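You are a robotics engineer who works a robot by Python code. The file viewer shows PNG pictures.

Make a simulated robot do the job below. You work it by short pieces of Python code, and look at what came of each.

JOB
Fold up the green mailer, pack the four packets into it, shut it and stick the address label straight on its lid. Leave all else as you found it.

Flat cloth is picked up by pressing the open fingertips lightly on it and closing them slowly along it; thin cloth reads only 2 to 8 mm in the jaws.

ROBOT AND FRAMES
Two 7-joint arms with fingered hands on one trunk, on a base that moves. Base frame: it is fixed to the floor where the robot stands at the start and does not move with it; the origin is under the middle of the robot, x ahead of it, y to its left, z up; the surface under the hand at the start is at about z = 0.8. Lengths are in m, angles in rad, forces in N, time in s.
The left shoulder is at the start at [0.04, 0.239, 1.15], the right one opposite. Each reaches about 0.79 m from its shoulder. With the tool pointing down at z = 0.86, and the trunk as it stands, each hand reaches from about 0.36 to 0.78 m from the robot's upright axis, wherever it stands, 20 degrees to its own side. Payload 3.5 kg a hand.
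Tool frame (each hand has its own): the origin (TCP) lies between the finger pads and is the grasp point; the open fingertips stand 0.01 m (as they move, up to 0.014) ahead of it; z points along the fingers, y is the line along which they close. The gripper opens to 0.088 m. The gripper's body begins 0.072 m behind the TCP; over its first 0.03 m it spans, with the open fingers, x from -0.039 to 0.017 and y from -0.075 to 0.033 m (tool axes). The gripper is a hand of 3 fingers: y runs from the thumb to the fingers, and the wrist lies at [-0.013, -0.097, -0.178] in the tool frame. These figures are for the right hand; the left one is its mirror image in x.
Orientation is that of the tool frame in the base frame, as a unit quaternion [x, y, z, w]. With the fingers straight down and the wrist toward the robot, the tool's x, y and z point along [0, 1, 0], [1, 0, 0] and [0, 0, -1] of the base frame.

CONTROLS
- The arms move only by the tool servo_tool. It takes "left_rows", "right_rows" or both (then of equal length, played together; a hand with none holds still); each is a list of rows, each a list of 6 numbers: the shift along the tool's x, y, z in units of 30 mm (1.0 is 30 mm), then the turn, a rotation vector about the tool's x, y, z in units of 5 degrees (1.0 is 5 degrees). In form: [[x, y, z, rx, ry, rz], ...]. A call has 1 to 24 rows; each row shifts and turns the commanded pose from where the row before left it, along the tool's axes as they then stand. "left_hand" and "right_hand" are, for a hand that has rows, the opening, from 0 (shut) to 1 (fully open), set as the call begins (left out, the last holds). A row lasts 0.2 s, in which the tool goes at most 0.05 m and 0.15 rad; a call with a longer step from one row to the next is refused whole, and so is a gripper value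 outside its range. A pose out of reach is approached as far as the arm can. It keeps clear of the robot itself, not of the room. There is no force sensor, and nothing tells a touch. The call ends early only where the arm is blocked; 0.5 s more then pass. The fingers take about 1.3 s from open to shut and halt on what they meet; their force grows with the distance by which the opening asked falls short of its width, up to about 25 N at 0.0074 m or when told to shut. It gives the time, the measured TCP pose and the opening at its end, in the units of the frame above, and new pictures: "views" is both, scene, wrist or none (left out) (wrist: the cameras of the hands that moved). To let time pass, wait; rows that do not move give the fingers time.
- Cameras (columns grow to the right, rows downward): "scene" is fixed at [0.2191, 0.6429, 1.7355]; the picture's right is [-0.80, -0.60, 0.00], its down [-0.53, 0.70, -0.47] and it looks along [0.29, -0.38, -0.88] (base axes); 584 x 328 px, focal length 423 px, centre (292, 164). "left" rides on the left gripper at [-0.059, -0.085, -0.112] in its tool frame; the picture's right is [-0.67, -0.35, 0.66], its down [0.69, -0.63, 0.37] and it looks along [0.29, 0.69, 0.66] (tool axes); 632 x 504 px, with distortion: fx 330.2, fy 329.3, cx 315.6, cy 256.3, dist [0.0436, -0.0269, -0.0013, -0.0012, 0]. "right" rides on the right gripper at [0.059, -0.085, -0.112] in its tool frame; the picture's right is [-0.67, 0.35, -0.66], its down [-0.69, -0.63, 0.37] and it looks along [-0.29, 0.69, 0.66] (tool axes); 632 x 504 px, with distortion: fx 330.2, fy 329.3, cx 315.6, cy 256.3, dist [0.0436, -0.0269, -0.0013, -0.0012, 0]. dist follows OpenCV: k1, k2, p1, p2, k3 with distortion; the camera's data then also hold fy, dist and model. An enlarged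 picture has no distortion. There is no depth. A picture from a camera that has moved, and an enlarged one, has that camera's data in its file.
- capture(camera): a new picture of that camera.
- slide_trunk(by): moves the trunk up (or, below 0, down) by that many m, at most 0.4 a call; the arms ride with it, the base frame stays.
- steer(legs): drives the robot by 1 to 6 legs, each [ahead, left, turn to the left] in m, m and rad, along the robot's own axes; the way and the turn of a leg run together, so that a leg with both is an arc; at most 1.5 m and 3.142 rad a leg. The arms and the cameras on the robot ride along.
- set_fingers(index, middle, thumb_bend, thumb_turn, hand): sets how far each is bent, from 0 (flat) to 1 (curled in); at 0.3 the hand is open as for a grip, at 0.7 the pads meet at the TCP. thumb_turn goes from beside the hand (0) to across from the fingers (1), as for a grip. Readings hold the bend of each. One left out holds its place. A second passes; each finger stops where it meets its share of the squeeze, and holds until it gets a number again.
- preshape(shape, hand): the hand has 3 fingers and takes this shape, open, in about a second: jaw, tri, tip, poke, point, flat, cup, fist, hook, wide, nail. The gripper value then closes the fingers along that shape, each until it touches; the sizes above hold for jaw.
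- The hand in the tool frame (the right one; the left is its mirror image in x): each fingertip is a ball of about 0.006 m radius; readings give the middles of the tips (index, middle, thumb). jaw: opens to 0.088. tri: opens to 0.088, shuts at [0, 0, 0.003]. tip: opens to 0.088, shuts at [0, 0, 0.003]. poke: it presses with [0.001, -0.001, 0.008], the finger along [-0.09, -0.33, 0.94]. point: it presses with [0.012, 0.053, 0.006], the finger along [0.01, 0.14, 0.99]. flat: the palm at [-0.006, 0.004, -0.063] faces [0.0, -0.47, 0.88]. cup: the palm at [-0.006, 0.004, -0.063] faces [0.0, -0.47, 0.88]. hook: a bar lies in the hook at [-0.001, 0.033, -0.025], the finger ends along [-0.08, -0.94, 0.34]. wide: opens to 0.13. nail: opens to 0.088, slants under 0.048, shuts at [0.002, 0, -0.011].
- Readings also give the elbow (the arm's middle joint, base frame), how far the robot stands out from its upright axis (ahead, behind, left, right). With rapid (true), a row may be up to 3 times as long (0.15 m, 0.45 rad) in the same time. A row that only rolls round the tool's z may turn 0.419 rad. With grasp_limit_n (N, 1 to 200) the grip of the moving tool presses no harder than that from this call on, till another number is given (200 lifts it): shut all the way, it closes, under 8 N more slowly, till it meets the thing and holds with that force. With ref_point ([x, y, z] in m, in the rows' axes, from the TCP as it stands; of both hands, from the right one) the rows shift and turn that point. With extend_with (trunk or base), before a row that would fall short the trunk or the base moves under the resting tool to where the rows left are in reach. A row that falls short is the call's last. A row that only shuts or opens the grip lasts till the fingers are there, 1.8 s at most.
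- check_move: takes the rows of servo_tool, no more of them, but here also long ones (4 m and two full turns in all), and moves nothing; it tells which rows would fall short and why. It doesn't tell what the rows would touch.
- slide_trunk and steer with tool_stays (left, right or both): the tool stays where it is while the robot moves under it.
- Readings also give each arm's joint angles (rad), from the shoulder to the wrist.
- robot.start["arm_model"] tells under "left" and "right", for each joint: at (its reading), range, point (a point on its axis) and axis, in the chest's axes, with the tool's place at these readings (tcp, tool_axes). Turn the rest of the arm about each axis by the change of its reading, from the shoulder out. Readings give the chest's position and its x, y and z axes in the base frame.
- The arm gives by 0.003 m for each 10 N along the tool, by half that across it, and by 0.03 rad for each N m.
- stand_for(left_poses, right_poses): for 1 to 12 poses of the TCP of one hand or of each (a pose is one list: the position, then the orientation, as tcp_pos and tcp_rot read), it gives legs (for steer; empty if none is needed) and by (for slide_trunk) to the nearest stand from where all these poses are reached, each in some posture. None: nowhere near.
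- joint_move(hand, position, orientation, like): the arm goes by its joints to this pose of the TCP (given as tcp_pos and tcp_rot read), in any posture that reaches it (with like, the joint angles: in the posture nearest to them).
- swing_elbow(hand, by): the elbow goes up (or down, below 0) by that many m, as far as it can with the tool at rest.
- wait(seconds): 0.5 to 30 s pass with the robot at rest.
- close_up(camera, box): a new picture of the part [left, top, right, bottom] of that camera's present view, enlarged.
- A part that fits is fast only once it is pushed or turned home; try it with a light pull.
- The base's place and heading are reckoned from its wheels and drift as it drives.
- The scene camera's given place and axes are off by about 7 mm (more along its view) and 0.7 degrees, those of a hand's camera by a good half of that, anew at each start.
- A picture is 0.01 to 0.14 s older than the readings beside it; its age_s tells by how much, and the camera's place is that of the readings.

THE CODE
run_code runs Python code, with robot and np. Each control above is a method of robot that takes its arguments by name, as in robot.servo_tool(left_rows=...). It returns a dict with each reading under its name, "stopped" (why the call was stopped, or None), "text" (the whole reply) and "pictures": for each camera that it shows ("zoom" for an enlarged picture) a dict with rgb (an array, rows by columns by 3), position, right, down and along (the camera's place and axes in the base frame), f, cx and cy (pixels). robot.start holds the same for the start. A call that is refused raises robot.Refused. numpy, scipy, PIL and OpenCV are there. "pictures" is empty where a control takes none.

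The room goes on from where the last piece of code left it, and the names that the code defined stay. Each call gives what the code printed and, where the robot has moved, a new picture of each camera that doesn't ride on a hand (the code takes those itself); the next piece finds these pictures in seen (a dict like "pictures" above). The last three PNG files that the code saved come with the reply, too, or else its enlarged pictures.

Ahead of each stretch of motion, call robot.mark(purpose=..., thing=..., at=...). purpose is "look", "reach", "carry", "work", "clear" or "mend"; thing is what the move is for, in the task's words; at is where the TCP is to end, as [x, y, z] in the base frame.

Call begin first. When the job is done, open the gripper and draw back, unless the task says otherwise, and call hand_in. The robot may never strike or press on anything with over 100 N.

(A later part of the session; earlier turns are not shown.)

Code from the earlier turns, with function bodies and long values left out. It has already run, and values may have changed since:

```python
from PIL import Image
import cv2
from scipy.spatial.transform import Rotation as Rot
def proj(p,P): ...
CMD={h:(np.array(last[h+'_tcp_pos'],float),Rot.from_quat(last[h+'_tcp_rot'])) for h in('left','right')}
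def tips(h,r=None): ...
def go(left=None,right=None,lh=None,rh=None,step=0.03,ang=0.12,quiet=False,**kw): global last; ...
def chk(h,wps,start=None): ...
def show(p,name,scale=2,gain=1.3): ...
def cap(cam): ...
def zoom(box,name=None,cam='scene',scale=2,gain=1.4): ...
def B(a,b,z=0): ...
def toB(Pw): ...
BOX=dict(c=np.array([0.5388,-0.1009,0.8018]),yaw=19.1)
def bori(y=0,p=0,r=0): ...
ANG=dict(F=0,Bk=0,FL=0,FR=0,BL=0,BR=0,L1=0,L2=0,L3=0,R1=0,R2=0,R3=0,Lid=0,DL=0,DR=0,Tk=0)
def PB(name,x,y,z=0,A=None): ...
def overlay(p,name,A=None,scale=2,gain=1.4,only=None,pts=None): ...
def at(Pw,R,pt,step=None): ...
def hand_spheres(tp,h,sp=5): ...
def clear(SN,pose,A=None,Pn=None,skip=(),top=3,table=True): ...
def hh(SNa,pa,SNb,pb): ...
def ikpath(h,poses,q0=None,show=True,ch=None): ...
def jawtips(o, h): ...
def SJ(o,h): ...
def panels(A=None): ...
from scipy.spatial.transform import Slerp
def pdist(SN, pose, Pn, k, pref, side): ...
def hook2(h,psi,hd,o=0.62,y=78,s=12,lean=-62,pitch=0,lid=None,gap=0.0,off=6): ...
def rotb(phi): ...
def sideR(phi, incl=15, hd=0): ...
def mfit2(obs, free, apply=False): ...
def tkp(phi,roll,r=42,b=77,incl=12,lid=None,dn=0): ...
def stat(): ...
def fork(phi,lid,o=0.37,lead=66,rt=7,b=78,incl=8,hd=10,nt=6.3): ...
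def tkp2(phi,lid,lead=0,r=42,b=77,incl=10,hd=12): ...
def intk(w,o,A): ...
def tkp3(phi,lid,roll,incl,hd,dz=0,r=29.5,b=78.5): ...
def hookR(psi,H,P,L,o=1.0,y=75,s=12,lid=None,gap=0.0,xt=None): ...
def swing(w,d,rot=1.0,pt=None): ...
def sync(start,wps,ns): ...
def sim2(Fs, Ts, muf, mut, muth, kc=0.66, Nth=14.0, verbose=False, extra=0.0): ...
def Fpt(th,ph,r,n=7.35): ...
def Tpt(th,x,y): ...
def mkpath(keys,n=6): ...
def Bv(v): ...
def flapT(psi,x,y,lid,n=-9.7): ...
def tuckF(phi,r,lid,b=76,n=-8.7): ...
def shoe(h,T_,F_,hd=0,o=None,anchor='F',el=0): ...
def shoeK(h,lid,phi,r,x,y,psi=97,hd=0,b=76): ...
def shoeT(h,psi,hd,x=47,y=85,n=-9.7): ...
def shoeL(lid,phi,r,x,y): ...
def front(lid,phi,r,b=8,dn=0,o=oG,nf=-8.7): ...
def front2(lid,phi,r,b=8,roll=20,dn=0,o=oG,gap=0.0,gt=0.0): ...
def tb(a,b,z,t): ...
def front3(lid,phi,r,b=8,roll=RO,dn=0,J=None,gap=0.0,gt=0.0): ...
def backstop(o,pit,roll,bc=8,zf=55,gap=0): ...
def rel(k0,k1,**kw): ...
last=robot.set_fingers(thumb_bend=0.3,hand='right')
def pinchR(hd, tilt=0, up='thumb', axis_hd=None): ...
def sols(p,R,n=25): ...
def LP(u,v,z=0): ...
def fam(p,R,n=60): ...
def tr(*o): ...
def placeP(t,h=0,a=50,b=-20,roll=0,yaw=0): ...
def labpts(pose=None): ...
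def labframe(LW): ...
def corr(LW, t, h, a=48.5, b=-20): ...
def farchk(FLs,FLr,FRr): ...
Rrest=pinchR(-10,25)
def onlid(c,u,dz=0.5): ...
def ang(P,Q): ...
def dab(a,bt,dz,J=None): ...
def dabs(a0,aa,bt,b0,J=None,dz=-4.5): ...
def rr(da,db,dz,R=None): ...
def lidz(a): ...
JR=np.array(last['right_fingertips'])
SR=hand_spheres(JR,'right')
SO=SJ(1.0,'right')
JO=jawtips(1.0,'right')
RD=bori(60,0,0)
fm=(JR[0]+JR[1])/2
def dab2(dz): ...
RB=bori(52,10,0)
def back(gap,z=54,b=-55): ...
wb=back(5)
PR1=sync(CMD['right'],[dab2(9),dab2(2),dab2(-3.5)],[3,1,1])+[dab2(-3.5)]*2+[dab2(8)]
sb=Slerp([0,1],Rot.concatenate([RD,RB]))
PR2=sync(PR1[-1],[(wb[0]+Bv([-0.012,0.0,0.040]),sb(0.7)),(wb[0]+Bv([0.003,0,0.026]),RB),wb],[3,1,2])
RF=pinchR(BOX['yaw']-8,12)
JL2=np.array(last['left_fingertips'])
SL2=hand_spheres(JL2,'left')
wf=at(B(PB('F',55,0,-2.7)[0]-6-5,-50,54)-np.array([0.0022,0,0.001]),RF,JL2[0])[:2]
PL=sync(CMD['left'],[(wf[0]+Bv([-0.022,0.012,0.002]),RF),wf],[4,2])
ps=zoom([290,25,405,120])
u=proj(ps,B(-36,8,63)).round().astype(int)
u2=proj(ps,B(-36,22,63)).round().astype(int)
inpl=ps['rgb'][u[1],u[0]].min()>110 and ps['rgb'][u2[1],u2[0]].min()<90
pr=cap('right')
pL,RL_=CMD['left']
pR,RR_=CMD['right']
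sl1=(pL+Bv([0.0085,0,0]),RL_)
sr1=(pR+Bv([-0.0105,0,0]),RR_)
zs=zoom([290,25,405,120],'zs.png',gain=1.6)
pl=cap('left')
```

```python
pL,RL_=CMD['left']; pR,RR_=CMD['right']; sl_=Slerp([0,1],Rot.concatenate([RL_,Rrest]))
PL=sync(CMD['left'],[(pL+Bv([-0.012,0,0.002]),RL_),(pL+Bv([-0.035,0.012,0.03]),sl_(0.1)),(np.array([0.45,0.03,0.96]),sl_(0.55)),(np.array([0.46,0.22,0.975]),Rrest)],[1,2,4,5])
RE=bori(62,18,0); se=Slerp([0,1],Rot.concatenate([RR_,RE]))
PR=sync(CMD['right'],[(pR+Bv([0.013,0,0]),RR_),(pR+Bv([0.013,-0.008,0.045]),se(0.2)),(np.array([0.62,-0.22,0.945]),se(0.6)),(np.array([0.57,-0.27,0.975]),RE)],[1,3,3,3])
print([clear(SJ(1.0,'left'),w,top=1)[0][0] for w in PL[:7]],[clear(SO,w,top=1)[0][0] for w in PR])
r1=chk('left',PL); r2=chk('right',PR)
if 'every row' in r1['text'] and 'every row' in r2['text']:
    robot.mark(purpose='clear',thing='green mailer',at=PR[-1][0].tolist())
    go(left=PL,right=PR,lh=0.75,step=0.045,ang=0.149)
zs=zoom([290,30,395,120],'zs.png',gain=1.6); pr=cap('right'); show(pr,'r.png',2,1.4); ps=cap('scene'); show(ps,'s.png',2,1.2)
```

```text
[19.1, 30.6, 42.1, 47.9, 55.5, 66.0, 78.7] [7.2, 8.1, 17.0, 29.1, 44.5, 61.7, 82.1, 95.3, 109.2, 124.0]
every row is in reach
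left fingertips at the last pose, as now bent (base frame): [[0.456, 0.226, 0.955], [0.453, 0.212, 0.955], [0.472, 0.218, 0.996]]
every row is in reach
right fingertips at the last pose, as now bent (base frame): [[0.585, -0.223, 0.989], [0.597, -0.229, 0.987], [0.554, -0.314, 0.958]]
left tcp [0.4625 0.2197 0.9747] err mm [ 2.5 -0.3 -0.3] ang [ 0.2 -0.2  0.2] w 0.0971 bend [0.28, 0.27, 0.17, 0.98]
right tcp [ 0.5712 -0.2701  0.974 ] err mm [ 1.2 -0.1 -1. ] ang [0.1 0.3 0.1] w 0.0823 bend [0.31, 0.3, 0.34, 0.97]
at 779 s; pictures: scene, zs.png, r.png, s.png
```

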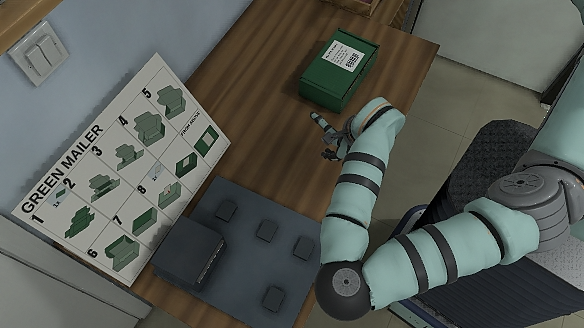

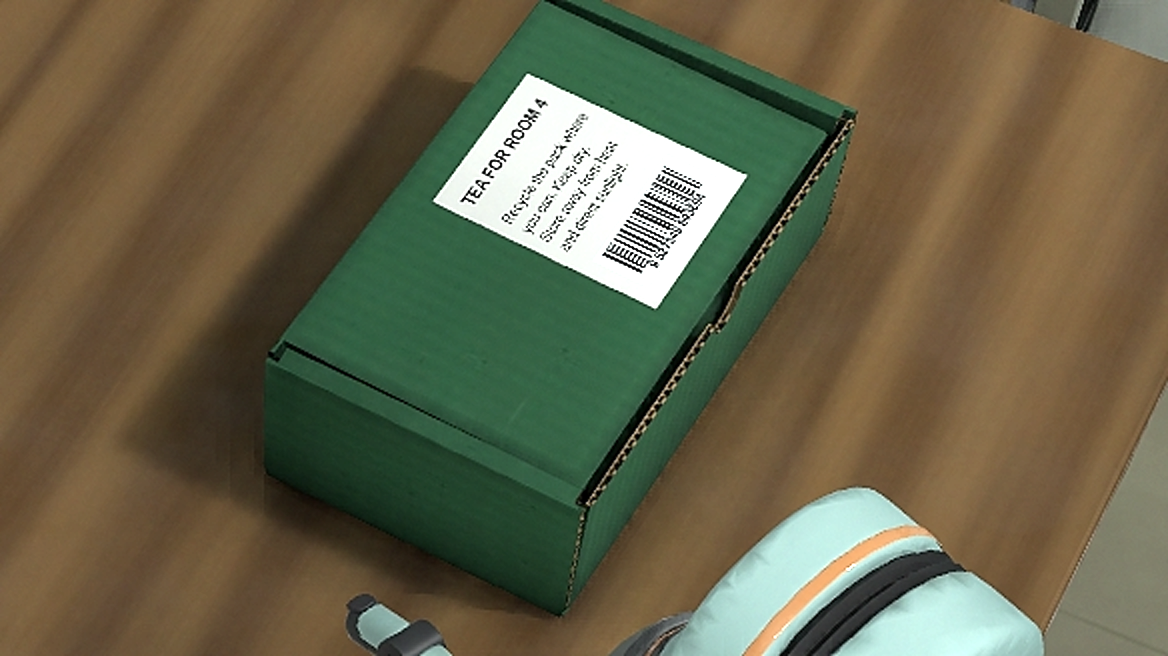

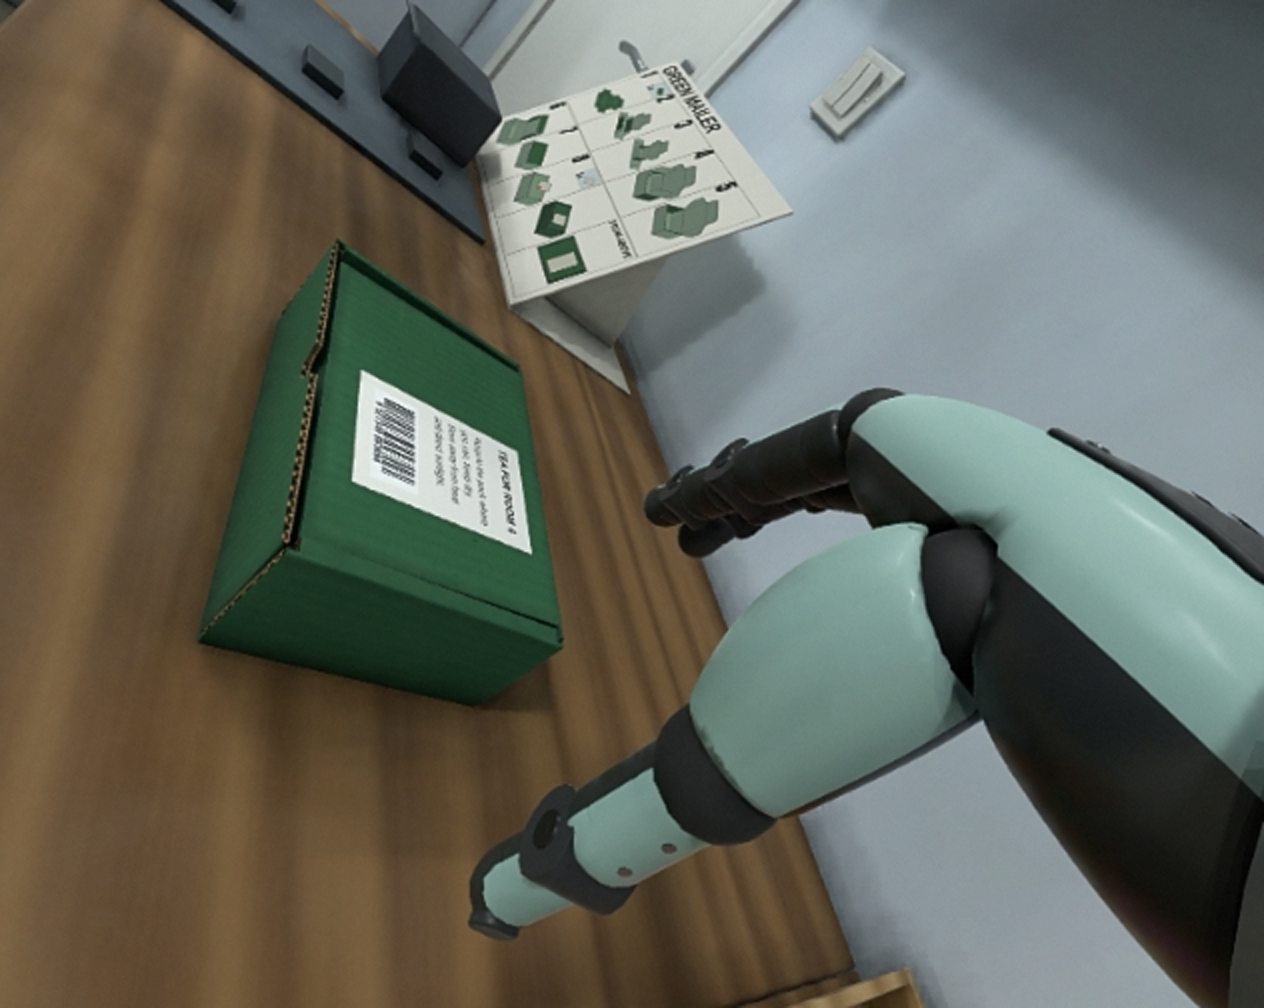

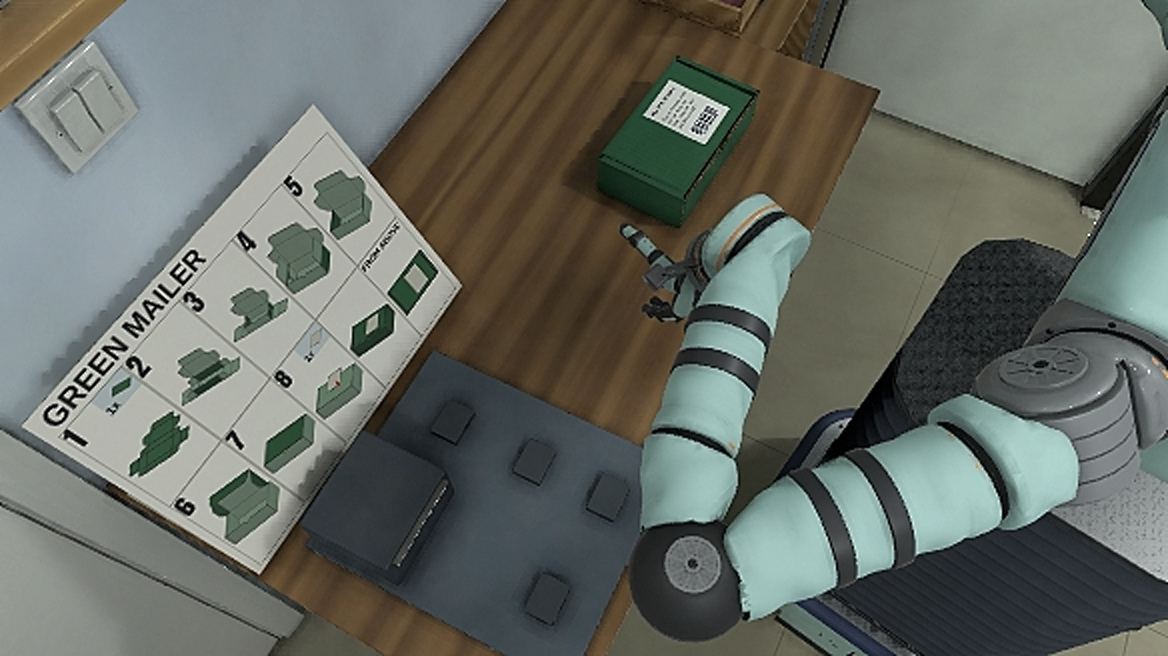

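```python
a0=zoom([290,20,395,120])
last=robot.wait(seconds=4)
a1=zoom([290,20,395,120],'zs.png',gain=1.6); print('change in 4 s: pixels over 40',int((np.abs(cv2.GaussianBlur(a0['rgb'],(3,3),0).astype(int)-cv2.GaussianBlur(a1['rgb'],(3,3),0)).max(2)>40).sum()))
P={k:onlid(zs,u) for k,u in dict(FL=(432,202),FR=(528,73),NR=(747,175),NL=(657,309)).items()}
Lc={k:onlid(zs,u,0) for k,u in dict(bl=(284,341),br=(543,2),fr=(827,133)).items()}
cen=np.mean(list(P.values()),0); lc=(Lc['bl']+Lc['fr'])/2
print('label sides',round(ang(P['NL'],P['FL']),2),round(ang(P['NR'],P['FR']),2),'edges',round(ang(P['NR'],P['NL'])-90,2),round(ang(P['FR'],P['FL'])-90,2),'| lid back',round(ang(Lc['br'],Lc['bl'])-90,2),'lid side',round(ang(Lc['fr'],Lc['br']),2),'| label centre from lid centre',(cen-lc).round(1))
zr=zoom([85,110,300,365],'zr.png','right',gain=1.6)
s0=robot.start['pictures']['scene']['rgb']; s1=cap('scene')['rgb']; Image.fromarray(cv2.resize(np.r_[s0,s1],None,fx=1.6,fy=1.6)).save('cmp.png')
```

```text
change in 4 s: pixels over 40 180
label sides 0.37 0.23 edges -0.03 -0.4 | lid back -0.75 lid side 0.16 | label centre from lid centre [  1.  -25.3   0.6]
at 783 s; pictures: scene, zs.png, zr.png, cmp.png
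```

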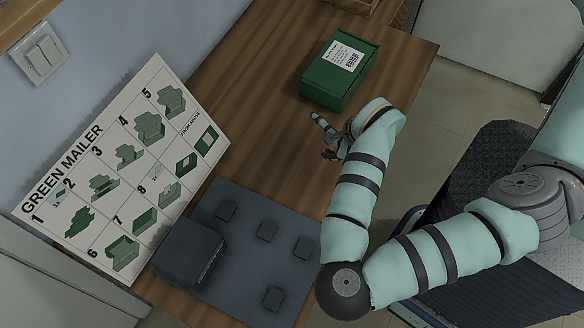

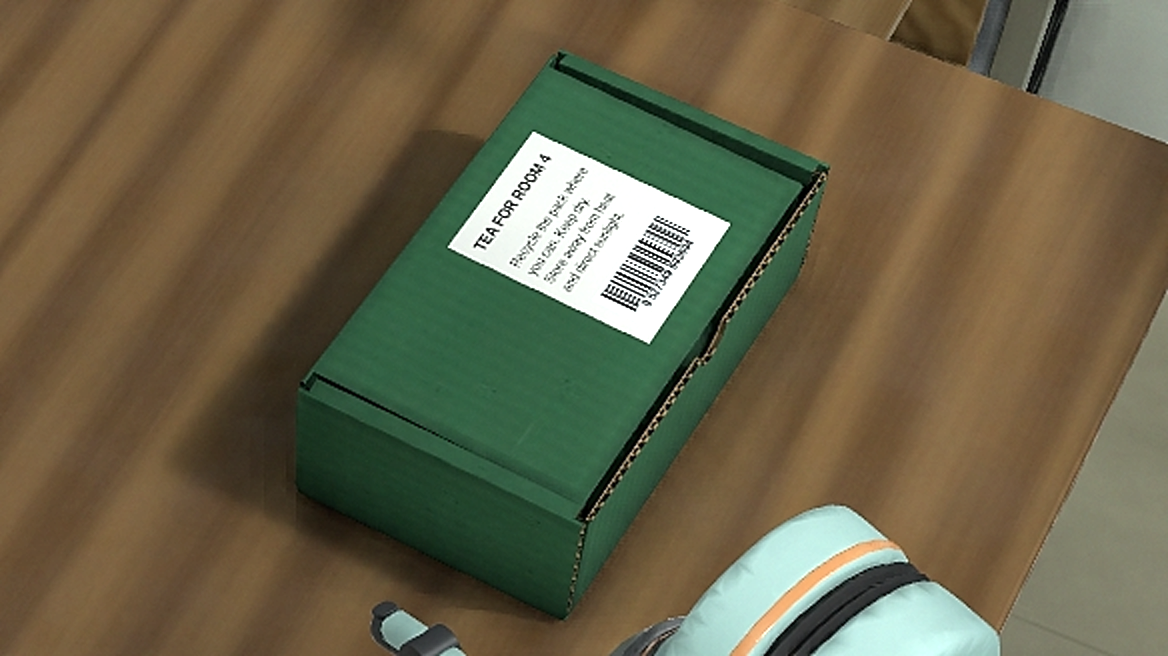

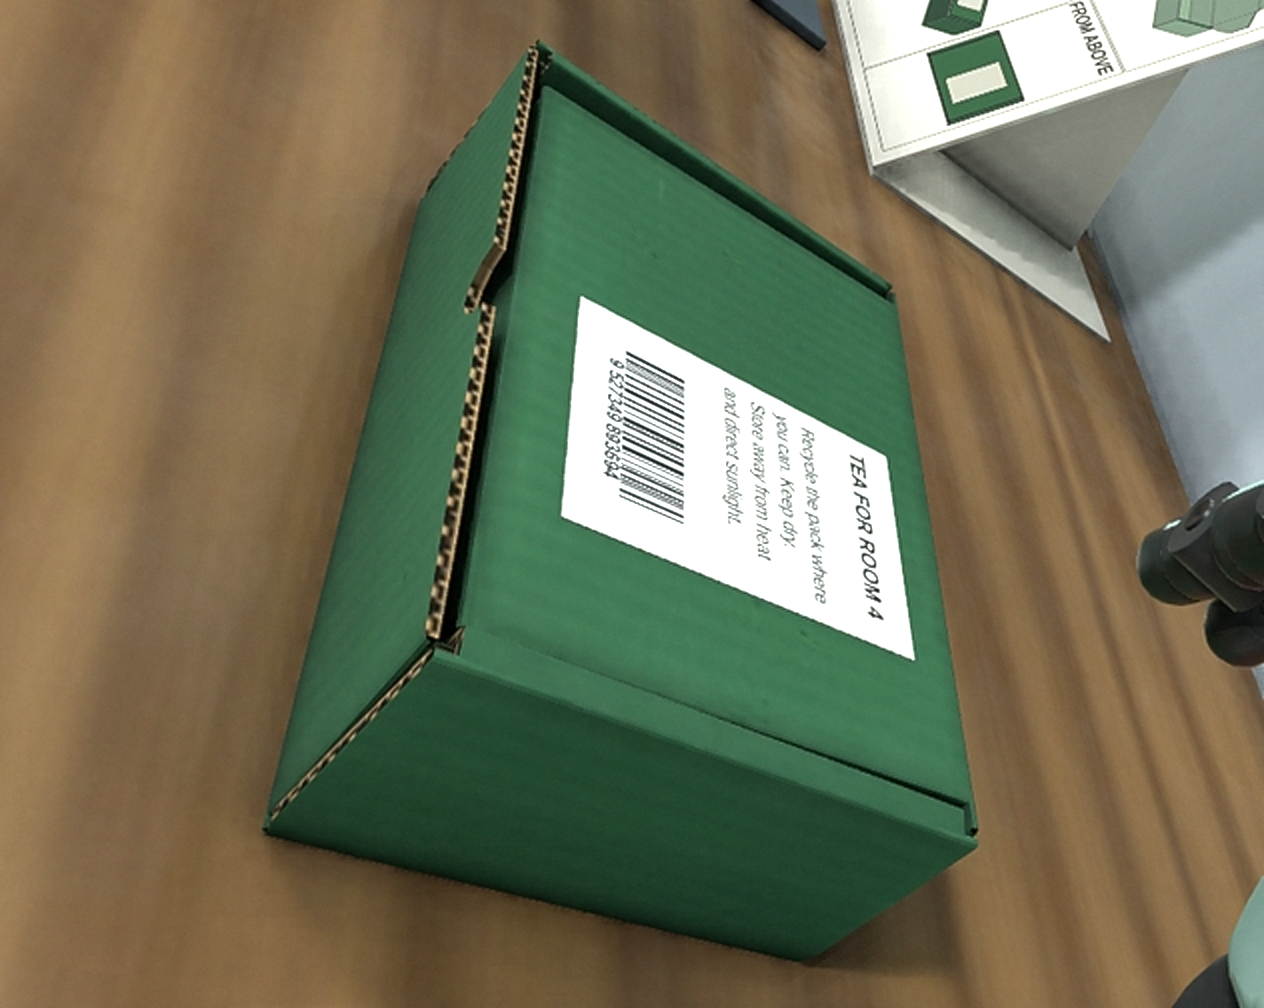

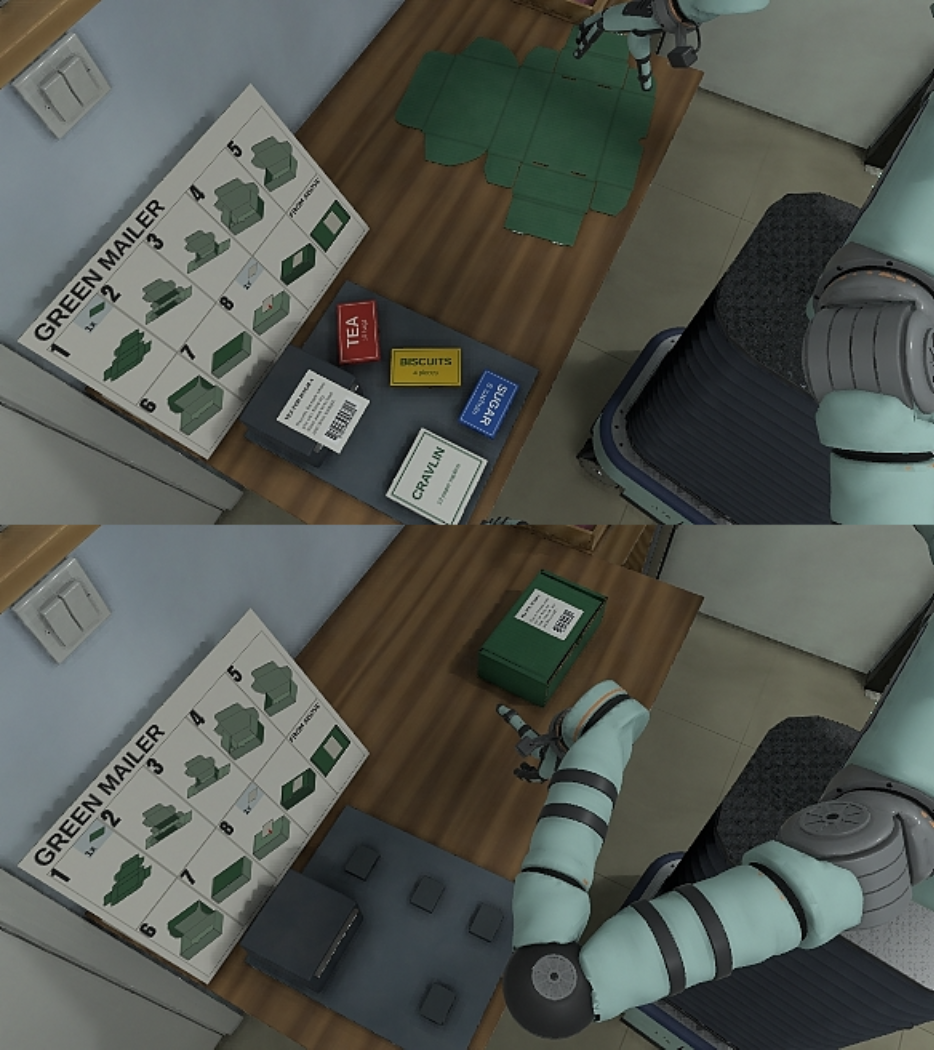

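```python
from PIL import Image
r = robot.capture(camera="scene")
p = r["pictures"]["scene"]
Image.fromarray(p["rgb"]).resize((1168,656), Image.LANCZOS).save("final_scene.png")
def proj(p, X):
    d = np.array(X)-np.array(p["position"])
    z = d@np.array(p["along"])
    return p["cx"]+p["f"]*(d@np.array(p["right"]))/z, p["cy"]+p["f"]*(d@np.array(p["down"]))/z
u,v = proj(p,[0.588,-0.066,0.84])
print(u,v)
z = robot.close_up(camera="scene", box=[int(u-80),int(v-55),int(u+80),int(v+55)])
Image.fromarray(z["pictures"]["zoom"]["rgb"]).save("final_zoom.png")
rr = robot.capture(camera="right")
Image.fromarray(rr["pictures"]["right"]["rgb"]).save("final_right.png")
print(r["text"][:1500])
```

```text
340.8287753760311 66.07494377209713
taken
at 783 s; pictures: final_scene.png, final_zoom.png, final_right.png
```

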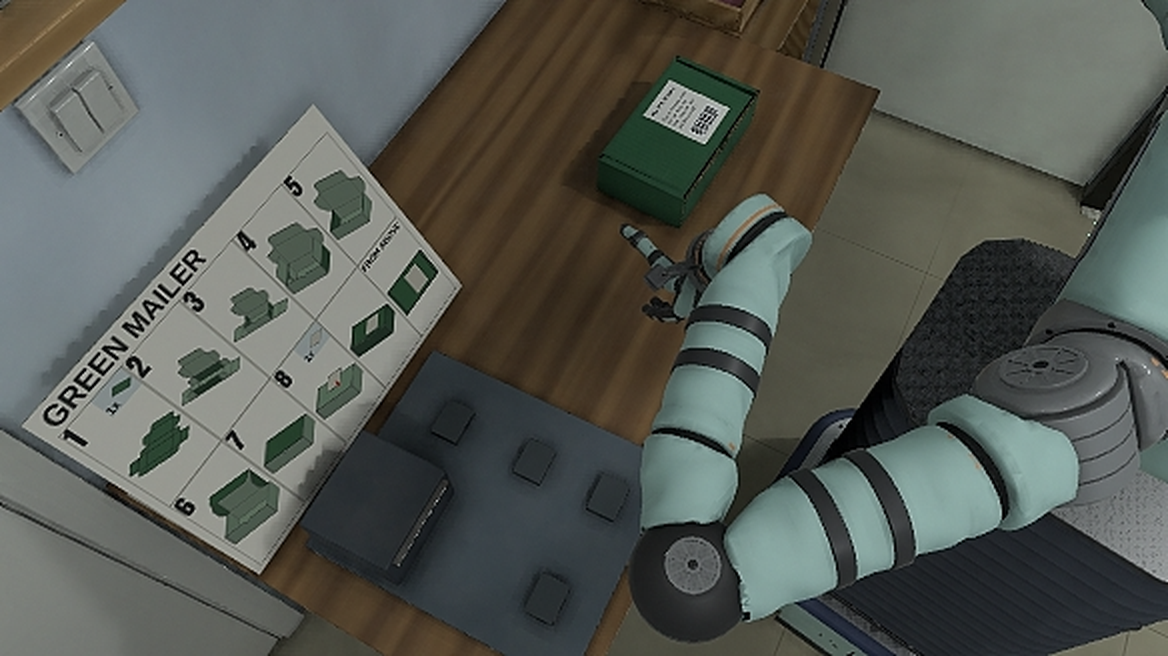

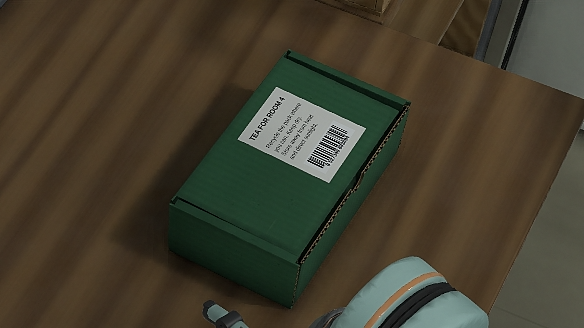

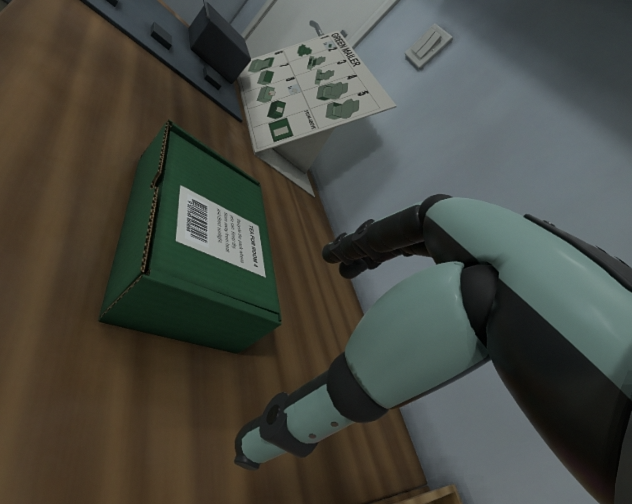

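Request:
hand_in()

```text
Handed in.
```

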